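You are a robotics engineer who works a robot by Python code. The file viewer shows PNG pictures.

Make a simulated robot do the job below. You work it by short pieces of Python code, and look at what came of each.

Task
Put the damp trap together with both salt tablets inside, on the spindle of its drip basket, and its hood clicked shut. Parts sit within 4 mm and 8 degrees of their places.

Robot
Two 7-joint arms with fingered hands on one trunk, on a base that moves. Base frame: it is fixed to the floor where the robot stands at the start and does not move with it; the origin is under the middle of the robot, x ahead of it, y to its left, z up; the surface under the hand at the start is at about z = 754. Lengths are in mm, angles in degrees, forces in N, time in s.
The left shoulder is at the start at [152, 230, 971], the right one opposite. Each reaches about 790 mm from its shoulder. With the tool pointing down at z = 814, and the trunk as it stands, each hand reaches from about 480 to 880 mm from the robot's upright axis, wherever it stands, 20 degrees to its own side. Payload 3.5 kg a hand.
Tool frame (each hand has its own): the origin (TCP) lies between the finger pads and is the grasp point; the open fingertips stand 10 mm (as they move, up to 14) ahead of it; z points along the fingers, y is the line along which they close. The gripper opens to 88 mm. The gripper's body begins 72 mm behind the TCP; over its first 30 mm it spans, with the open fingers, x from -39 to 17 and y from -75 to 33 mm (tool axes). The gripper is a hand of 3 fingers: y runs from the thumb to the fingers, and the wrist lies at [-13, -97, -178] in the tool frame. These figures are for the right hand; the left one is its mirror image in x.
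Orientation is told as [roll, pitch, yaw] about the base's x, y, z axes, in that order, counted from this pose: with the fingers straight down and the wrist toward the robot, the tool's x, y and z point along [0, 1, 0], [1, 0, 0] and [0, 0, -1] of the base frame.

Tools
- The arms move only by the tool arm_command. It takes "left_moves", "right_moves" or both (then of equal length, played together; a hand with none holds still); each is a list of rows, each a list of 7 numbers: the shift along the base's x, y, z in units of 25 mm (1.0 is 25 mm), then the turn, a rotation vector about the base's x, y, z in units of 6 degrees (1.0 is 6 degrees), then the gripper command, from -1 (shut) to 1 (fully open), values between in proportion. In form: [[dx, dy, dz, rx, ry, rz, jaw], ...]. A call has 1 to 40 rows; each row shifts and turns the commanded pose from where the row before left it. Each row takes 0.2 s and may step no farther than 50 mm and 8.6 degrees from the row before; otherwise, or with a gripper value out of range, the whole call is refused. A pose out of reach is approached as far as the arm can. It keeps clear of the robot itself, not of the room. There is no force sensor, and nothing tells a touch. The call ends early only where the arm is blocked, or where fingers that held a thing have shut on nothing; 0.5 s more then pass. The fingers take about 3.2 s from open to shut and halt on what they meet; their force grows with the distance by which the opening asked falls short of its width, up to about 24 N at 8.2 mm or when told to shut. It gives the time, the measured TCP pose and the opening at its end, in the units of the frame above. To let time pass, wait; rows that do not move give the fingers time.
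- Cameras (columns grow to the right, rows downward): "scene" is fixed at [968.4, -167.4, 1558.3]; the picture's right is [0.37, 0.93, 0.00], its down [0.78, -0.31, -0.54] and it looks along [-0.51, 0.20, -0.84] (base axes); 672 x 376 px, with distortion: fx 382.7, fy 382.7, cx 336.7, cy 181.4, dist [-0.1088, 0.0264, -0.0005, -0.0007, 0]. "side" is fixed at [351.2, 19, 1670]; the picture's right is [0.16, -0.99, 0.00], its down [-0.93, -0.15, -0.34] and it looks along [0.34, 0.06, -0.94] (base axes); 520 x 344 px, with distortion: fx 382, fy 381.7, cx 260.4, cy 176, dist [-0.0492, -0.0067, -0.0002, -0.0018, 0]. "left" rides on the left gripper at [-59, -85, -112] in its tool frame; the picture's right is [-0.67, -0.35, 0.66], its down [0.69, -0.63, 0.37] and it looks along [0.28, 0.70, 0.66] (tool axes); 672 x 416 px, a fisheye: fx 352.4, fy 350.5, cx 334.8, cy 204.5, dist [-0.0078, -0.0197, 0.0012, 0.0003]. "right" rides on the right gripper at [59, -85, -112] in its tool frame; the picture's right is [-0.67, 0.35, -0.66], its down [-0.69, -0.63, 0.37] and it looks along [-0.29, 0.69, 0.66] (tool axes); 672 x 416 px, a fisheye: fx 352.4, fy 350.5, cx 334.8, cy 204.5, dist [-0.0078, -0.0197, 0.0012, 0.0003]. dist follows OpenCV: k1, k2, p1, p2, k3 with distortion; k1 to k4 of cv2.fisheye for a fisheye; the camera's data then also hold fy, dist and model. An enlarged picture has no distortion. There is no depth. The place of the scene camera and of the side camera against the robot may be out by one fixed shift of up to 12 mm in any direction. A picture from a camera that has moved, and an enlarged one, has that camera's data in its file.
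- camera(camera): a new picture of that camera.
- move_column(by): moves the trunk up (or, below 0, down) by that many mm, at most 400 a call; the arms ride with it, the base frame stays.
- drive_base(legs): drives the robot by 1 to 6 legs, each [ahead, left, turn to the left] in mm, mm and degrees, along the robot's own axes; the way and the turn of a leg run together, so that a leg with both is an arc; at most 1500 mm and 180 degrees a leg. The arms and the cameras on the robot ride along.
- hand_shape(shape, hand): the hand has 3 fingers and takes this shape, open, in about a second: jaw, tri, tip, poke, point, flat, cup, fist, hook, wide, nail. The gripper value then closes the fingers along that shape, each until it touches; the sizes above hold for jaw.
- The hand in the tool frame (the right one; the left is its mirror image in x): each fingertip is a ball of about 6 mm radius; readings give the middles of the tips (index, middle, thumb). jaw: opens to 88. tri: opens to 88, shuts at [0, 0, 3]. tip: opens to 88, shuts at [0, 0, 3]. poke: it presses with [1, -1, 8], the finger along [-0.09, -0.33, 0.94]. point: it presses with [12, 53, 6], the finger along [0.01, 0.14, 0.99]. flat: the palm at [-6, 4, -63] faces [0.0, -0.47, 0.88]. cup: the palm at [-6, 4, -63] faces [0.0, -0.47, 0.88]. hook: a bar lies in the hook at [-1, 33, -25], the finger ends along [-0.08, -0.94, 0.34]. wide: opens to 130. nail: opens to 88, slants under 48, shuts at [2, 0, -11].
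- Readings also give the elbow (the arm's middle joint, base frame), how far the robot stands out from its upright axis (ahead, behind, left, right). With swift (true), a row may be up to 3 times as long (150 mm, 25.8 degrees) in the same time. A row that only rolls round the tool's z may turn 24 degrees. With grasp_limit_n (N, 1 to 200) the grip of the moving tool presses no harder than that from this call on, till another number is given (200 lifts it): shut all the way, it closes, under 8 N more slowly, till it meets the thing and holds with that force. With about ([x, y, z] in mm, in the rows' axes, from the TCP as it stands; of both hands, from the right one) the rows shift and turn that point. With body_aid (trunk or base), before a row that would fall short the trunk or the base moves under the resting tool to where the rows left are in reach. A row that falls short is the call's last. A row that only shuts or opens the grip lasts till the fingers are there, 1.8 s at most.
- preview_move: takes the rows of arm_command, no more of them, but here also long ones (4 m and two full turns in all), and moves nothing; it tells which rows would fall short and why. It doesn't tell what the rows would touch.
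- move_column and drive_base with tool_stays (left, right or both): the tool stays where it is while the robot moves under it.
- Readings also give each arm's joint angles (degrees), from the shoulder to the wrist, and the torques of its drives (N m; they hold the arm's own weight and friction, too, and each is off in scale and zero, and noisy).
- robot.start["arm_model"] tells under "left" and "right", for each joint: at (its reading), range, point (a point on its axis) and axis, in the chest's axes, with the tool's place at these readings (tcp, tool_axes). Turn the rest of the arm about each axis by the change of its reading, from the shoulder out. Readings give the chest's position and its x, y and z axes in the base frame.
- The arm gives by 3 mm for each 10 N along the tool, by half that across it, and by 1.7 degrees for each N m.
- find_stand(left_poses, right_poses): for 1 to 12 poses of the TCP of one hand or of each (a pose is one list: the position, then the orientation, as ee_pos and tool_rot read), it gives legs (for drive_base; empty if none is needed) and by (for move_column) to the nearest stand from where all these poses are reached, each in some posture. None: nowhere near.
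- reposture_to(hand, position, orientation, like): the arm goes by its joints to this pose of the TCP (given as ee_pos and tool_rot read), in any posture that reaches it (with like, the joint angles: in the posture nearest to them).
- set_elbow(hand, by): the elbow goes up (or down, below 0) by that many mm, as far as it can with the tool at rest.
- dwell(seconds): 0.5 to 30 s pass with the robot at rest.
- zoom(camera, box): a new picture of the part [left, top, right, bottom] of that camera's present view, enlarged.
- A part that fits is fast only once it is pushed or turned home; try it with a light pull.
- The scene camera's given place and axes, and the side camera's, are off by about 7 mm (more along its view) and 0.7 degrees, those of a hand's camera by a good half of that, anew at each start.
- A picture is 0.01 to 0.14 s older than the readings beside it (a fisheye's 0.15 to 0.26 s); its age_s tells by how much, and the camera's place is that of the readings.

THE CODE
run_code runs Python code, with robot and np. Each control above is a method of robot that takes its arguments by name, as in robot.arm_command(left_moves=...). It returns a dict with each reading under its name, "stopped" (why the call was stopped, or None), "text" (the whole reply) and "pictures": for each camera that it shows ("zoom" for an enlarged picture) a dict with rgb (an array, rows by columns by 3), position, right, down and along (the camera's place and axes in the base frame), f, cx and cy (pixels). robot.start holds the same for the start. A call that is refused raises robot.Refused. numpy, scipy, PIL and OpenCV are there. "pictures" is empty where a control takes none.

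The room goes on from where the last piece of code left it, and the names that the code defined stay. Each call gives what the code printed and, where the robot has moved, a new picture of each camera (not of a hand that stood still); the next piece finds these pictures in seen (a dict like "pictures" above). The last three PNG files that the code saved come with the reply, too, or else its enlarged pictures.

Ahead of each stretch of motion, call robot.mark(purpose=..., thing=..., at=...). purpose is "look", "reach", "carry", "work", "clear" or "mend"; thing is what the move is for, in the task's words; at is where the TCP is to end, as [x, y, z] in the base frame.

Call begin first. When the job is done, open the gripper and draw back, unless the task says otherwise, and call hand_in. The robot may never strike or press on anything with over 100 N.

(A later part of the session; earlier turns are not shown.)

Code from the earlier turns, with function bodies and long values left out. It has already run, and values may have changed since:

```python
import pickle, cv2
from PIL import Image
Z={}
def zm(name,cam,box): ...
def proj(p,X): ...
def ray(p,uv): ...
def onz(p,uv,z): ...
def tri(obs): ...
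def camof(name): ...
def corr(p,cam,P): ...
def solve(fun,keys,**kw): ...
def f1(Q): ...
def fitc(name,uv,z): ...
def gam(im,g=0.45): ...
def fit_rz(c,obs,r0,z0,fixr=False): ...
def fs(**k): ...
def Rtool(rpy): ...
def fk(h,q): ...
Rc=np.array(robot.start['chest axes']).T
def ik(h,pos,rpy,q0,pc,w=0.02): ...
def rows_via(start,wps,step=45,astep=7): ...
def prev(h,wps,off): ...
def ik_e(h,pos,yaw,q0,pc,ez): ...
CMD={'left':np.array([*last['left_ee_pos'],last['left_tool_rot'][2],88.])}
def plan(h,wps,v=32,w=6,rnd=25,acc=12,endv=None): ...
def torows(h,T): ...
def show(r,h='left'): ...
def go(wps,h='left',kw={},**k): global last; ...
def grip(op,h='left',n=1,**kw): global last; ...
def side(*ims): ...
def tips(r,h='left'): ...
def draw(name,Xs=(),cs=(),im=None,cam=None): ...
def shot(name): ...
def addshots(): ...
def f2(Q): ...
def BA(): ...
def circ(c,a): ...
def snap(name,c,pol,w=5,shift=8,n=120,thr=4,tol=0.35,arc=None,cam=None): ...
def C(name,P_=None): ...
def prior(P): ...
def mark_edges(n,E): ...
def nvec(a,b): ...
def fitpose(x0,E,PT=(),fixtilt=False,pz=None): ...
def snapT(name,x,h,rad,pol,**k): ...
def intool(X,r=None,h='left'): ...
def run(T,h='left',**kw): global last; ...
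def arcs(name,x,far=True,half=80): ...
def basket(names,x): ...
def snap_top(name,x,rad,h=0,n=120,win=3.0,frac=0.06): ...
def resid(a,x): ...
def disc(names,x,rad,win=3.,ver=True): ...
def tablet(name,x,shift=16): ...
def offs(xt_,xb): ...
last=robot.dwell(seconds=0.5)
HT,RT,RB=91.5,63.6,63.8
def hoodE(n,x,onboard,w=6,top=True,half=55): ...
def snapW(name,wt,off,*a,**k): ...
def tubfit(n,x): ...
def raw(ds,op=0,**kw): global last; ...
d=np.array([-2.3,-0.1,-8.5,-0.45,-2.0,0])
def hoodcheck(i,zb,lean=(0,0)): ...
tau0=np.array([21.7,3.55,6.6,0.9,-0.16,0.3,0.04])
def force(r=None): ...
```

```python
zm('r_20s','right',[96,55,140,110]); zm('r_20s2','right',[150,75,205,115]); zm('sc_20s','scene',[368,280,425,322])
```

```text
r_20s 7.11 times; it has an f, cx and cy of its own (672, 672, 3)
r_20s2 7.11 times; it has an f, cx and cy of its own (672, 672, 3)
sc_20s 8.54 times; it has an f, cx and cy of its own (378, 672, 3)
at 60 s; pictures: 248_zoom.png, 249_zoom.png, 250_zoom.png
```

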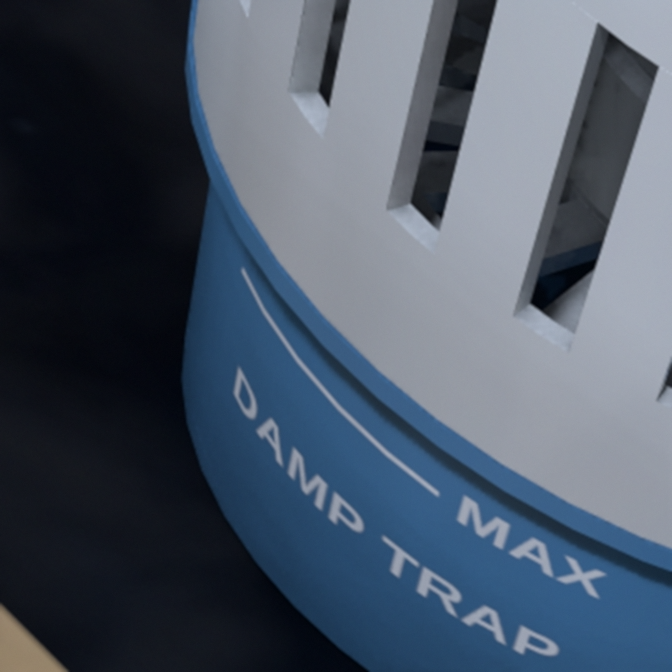

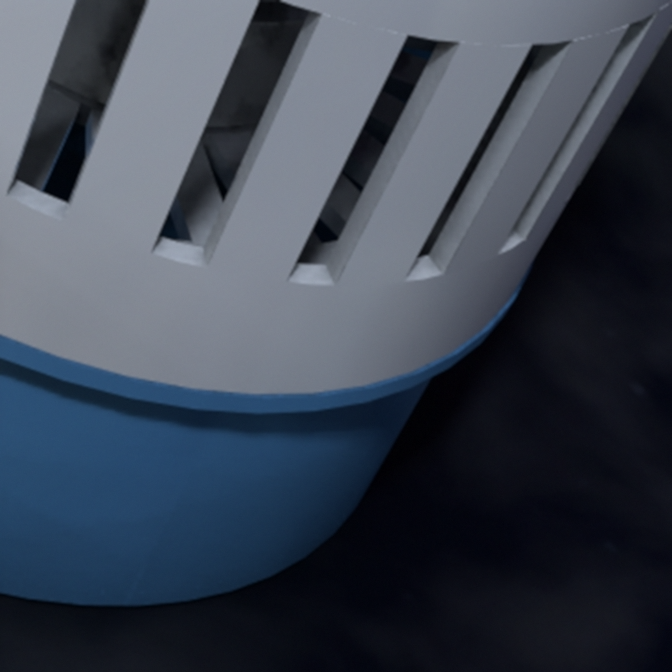

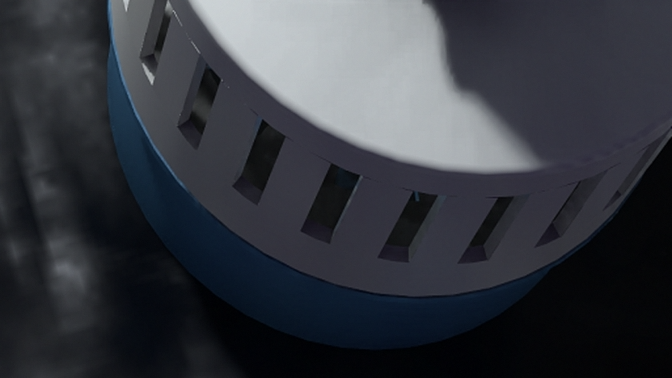

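```python
raw([[0.3,0.3,-2,0,0,0],[0,0,-2,0,0,0]]); print('press N',force())
robot.mark(purpose='work',thing='hood',at=[794.5,46.7,933.5])
raw([[-0.3,-0.5,5,0,0,0],[0,0,4.5,0,0,0],[0,0,2.5,0,0,0],[0,0,1.8,0,0,0],[0,0,1.7,0,0,0],[0,0,0,0,0,0]]); print('press N',force())
hoodcheck(21,826.5)
for c,sl in (('r',np.s_[400:590,130:300]),('si',np.s_[283:330,190:320])):
    print(c,'tub shift',cv2.phaseCorrelate(Z[c+'_20h']['rgb'][sl].astype(np.float32).mean(2),Z[c+'_21h']['rgb'][sl].astype(np.float32).mean(2)), 'per mm up',proj(C(c+'_21h'),[735,40,791])-proj(C(c+'_21h'),[735,40,790]))
```

```text
t 60.1 stopped None cmd [794.6  47.2 918.5 -30.    0. ]
   ee_pos [792.7, 44.6, 928.7]
   tool_rot [0.4, -2.2, -30.3]
   width 14.9
   fingertips [[-1.9, 12.3, 2.5], [10.3, 14.3, 3.2], [0.8, -13.7, 2.8]]
   joint angles [104.9, 41.9, -41.9, 80.3, 96.1, -101.2, 55.9]
   joint torques [6.68, 2.49, -1.12, -0.22, 0.63, -1.42, -0.1]
   elbow [551.5, 305.1, 968.1]
   chest [197.5, -1.4, 962.7]
press N 25.0
t 61.4 stopped None cmd [794.3  46.7 934.  -30.    0. ]
   ee_pos [794.2, 46.5, 933.0]
   tool_rot [0.5, -1.8, -30.1]
   width 13.9
   fingertips [[-7.2, 11.0, 3.3], [10.0, 13.4, 3.9], [0.5, -12.6, 1.9]]
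   joint angles [106.0, 42.3, -41.9, 80.3, 97.3, -102.4, 56.7]
   joint torques [24.51, 3.33, 8.15, 0.93, -0.37, 0.73, 0.05]
   elbow [549.7, 309.5, 975.7]
   chest [199.9, -0.6, 960.8]
press N -4.7
l_21h 1.83 times; it has an f, cx and cy of its own (672, 672, 3)
r_21h 2.71 times; it has an f, cx and cy of its own (672, 672, 3)
sc_21h 4.02 times; it has an f, cx and cy of its own (378, 672, 3)
si_21h 3.96 times; it has an f, cx and cy of its own (347, 520, 3)
l_21h [792.22  45.18 826.8    2.22   1.88] 0.08 [56, 60] tub [790.83  44.91 834.5 ] to move [-1.4 -0.3  7.7] top in tool [ 3.1  0.9 -2.1]
r_21h [792.03  47.6  827.19   1.91   0.68] 0.18 [41, 90] tub [793.6   49.34 834.7 ] to move [1.6 1.7 7.5] top in tool [ 2.8  0.1 -2.6]
r tub shift ((0.346131912411451, -0.11992317970289434), 0.08518545384760257) per mm up [[ 0.44848239 -1.61796825]]
si tub shift ((1.1093732045390539, 2.9873856385007223), 0.6681874360567258) per mm up [[ 0.0617141  -0.63647596]]
at 62 s; pictures: scene, left, side, a.png, b.png
```

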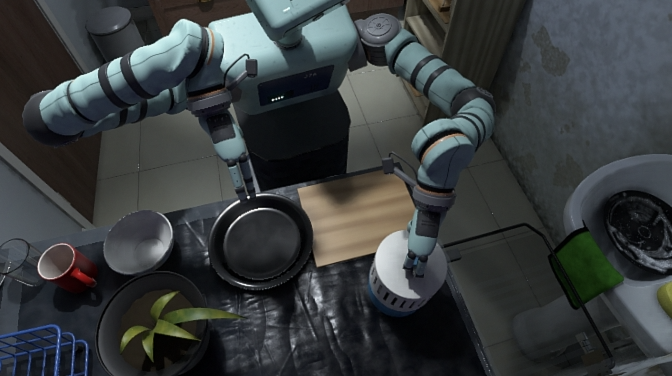

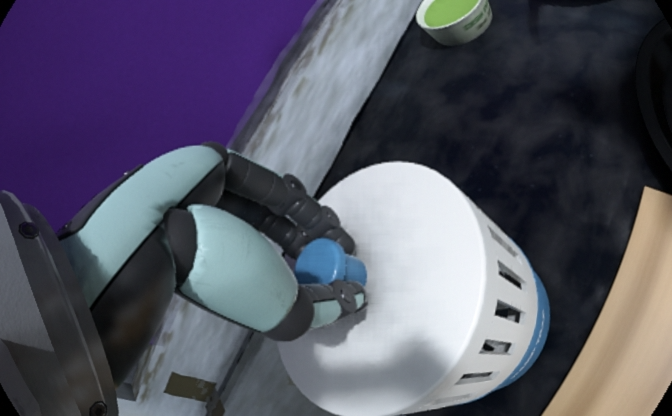

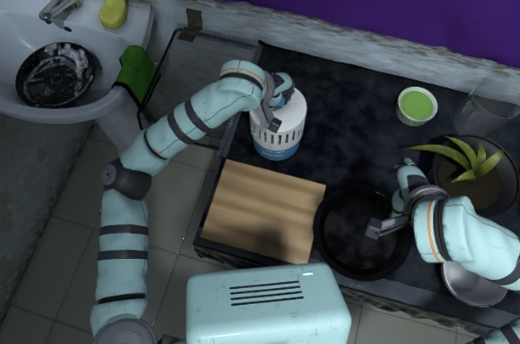

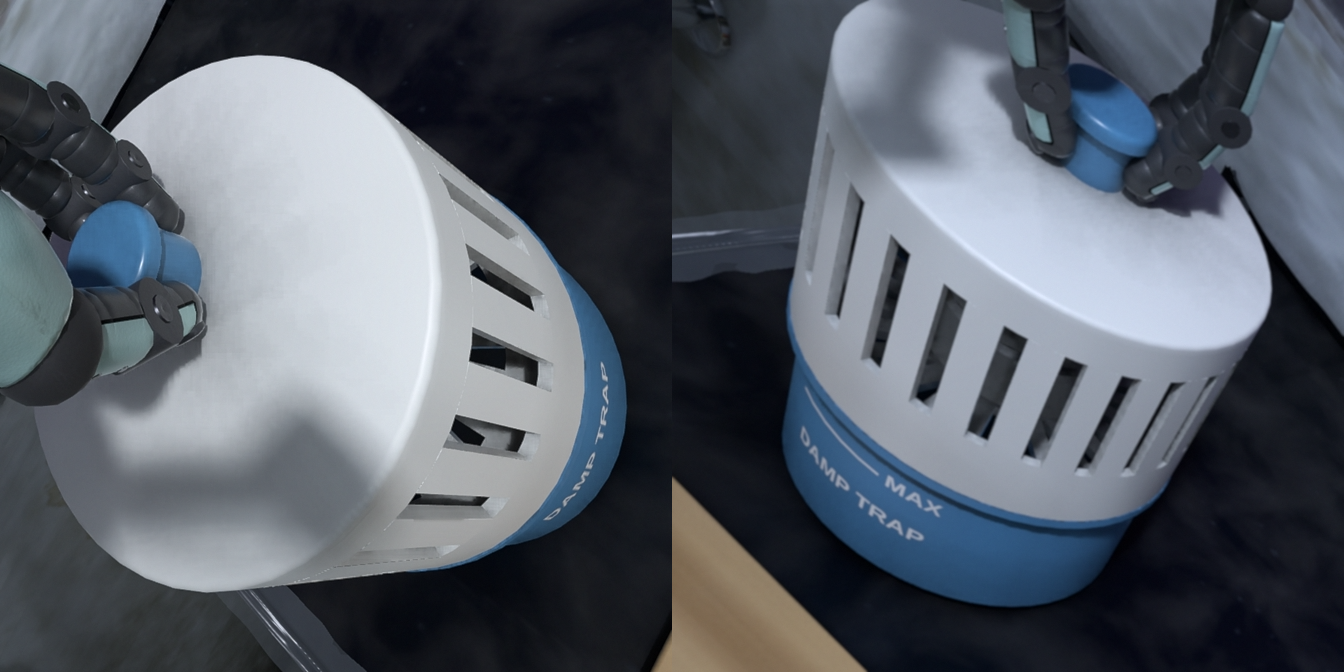

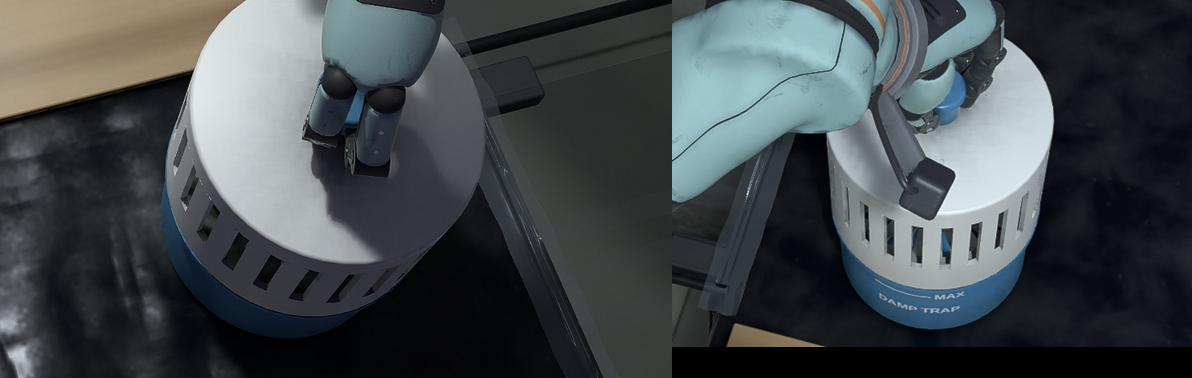

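```python
robot.mark(purpose='carry',thing='damp trap',at=[790,44,928.5])
raw([[0,0,-2,0,0,0],[-2,-1.3,-2,0,0,0],[-2,-1.3,-1.6,0,0,0]]); print('press N',force())
robot.mark(purpose='clear',thing='hood',at=[690,190,1040])
grip(52)
p=CMD['left']
go([[p[0],p[1],1000,-30,56],[690,190,1040,-20,70]],v=36,acc=10,rnd=30)
zm('r_22h','right',[100,0,250,130]); zm('sc_22h','scene',[360,235,460,325]); zm('si_22h','side',[236,78,316,165]); zm('sc_22p','scene',[200,185,335,300])
EE=[]
for n in ('r_22h','sc_22h','si_22h'):
    x=np.array([789.5,45.5,823,0,0])
    for it in range(4):
        E=[snapW(n,[.3,.3,.4],0,x,HT,RT,1,shift=8 if it==0 else 0,w=6,arc=arcs(n,x,True,105),n=90,tol=.3),snapW(n,[1,0,0],0,x,0,RB,1,shift=0,w=7,arc=arcs(n,x,False,75),n=90,thr=3)]
        x,e=fitpose(x,[a for a in E if len(a[1])])
    print(n,x,e,tubfit(n,[*x[:2],835.5,0,0]))
print('plate shift',cv2.phaseCorrelate(Z['sc_p']['rgb'][10:350,130:470].astype(np.float32).mean(2),Z['sc_22p']['rgb'][10:350,130:470].astype(np.float32).mean(2)))
Image.fromarray(side(Z['r_22h']['rgb'],np.vstack([Z['sc_22h']['rgb'],np.pad(Z['si_22h']['rgb'],((0,0),(0,152),(0,0)))]))).save('a.png')
Image.fromarray(side(gam(Z['sc_p']['rgb']),gam(Z['sc_22p']['rgb']))).save('b.png')
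```

```text
t 62.9 stopped None cmd [790.3  44.1 928.4 -30.    0. ]
   ee_pos [789.5, 43.9, 929.4]
   tool_rot [0.5, -1.9, -30.1]
   width 14.0
   fingertips [[-3.4, 11.7, 3.1], [10.4, 12.3, 3.9], [-0.8, -12.8, 1.9]]
   joint angles [105.3, 42.4, -42.2, 81.7, 96.9, -102.1, 57.7]
   joint torques [20.57, 3.65, 6.33, 0.42, -0.39, 0.04, 0.06]
   elbow [551.3, 308.0, 971.8]
   chest [198.9, 0.5, 961.0]
press N 1.7
t 64.4 stopped None cmd [790.3  44.1 928.4 -30.   52. ]
   ee_pos [790.6, 42.6, 928.5]
   tool_rot [0.3, -1.8, -30.1]
   width 53.7
   fingertips [[-5.6, 32.2, 3.0], [9.0, 32.1, 4.2], [-0.2, -34.1, 3.2]]
   joint angles [105.4, 42.3, -42.2, 81.5, 96.9, -102.1, 57.7]
   joint torques [20.85, 3.42, 6.36, 0.83, -0.19, 0.31, 0.05]
   elbow [552.3, 309.4, 968.3]
   chest [199.1, 0.6, 960.9]
t 67.6 stopped None cmd [ 690.  190. 1040.  -20.   70.]
   ee_pos [690.3, 189.6, 1039.7]
   tool_rot [0.6, -2.1, -20.2]
   width 70.7
   fingertips [[-5.0, 40.2, 4.0], [9.2, 40.3, 4.3], [0.3, -41.0, 2.8]]
   joint angles [111.9, 71.9, -38.4, 100.9, 125.3, -118.1, 74.9]
   joint torques [15.94, 2.0, 5.54, -1.18, -0.25, 0.11, 0.08]
   elbow [475.5, 429.7, 1040.2]
   chest [200.0, 0.1, 960.9]
r_22h 2.71 times; it has an f, cx and cy of its own (672, 672, 3)
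sc_22h 4.02 times; it has an f, cx and cy of its own (378, 672, 3)
si_22h 3.96 times; it has an f, cx and cy of its own (347, 520, 3)
sc_22p 3.20 times; it has an f, cx and cy of its own (378, 672, 3)
r_22h [789.85  46.25 823.19  -0.13  -0.09] 0.18 (array([789.01,  46.07, 835.5 ]), 0.06, 70)
sc_22h [788.18  46.69 824.4   -0.32   0.31] 0.17 (array([788.39,  47.17, 835.5 ]), 0.13, 70)
si_22h [786.69  47.27 826.71  -0.55  -0.19] 0.22 (array([787.62,  47.27, 835.5 ]), 0.06, 70)
plate shift ((0.006559566538300032, 0.07682233491627244), 0.5325772598643361)
at 68 s; pictures: scene, left, side, a.png, b.png
```

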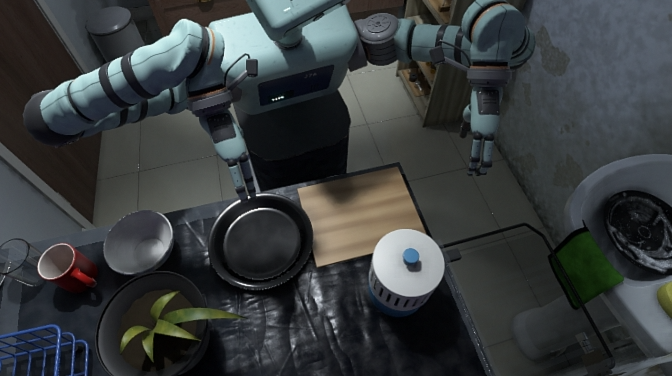

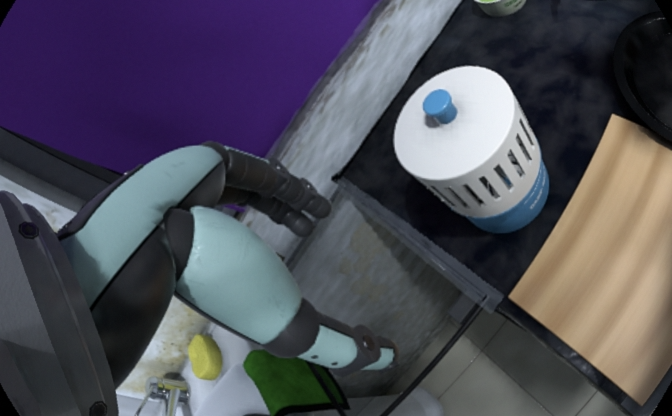

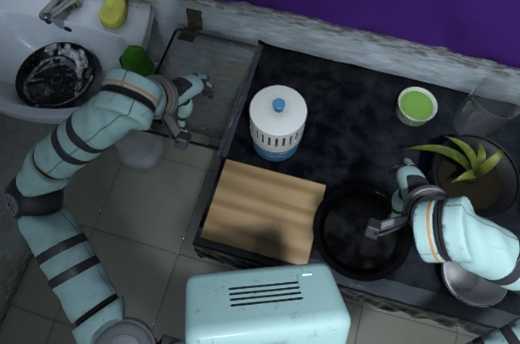

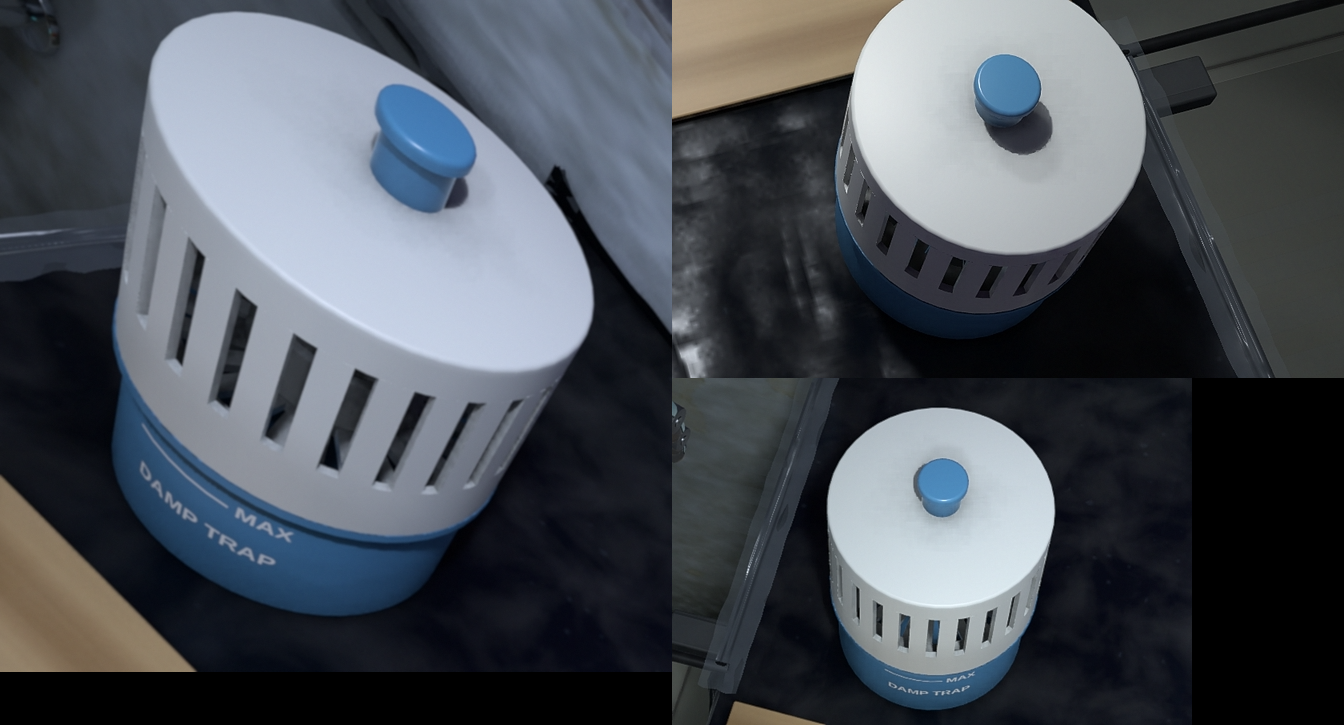

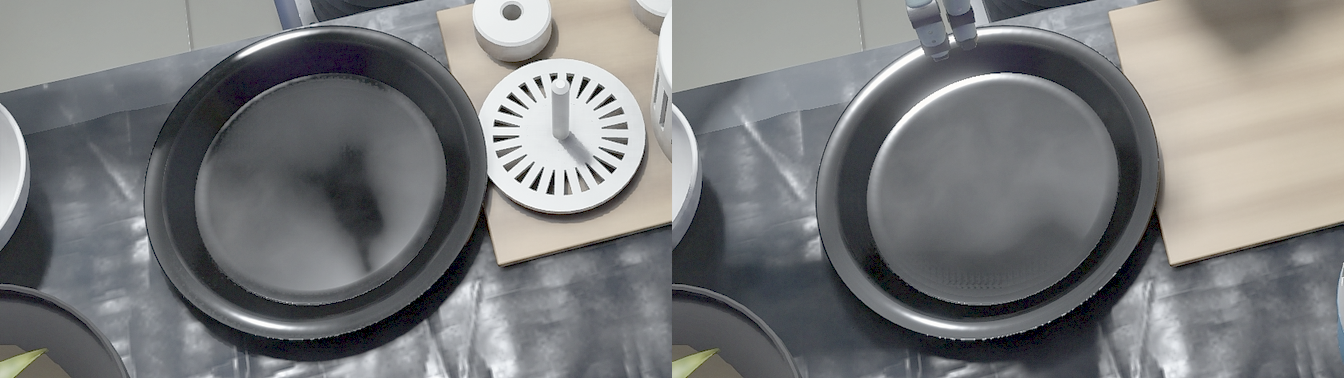

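Request:
hand_in()

```text
Handed in.
```

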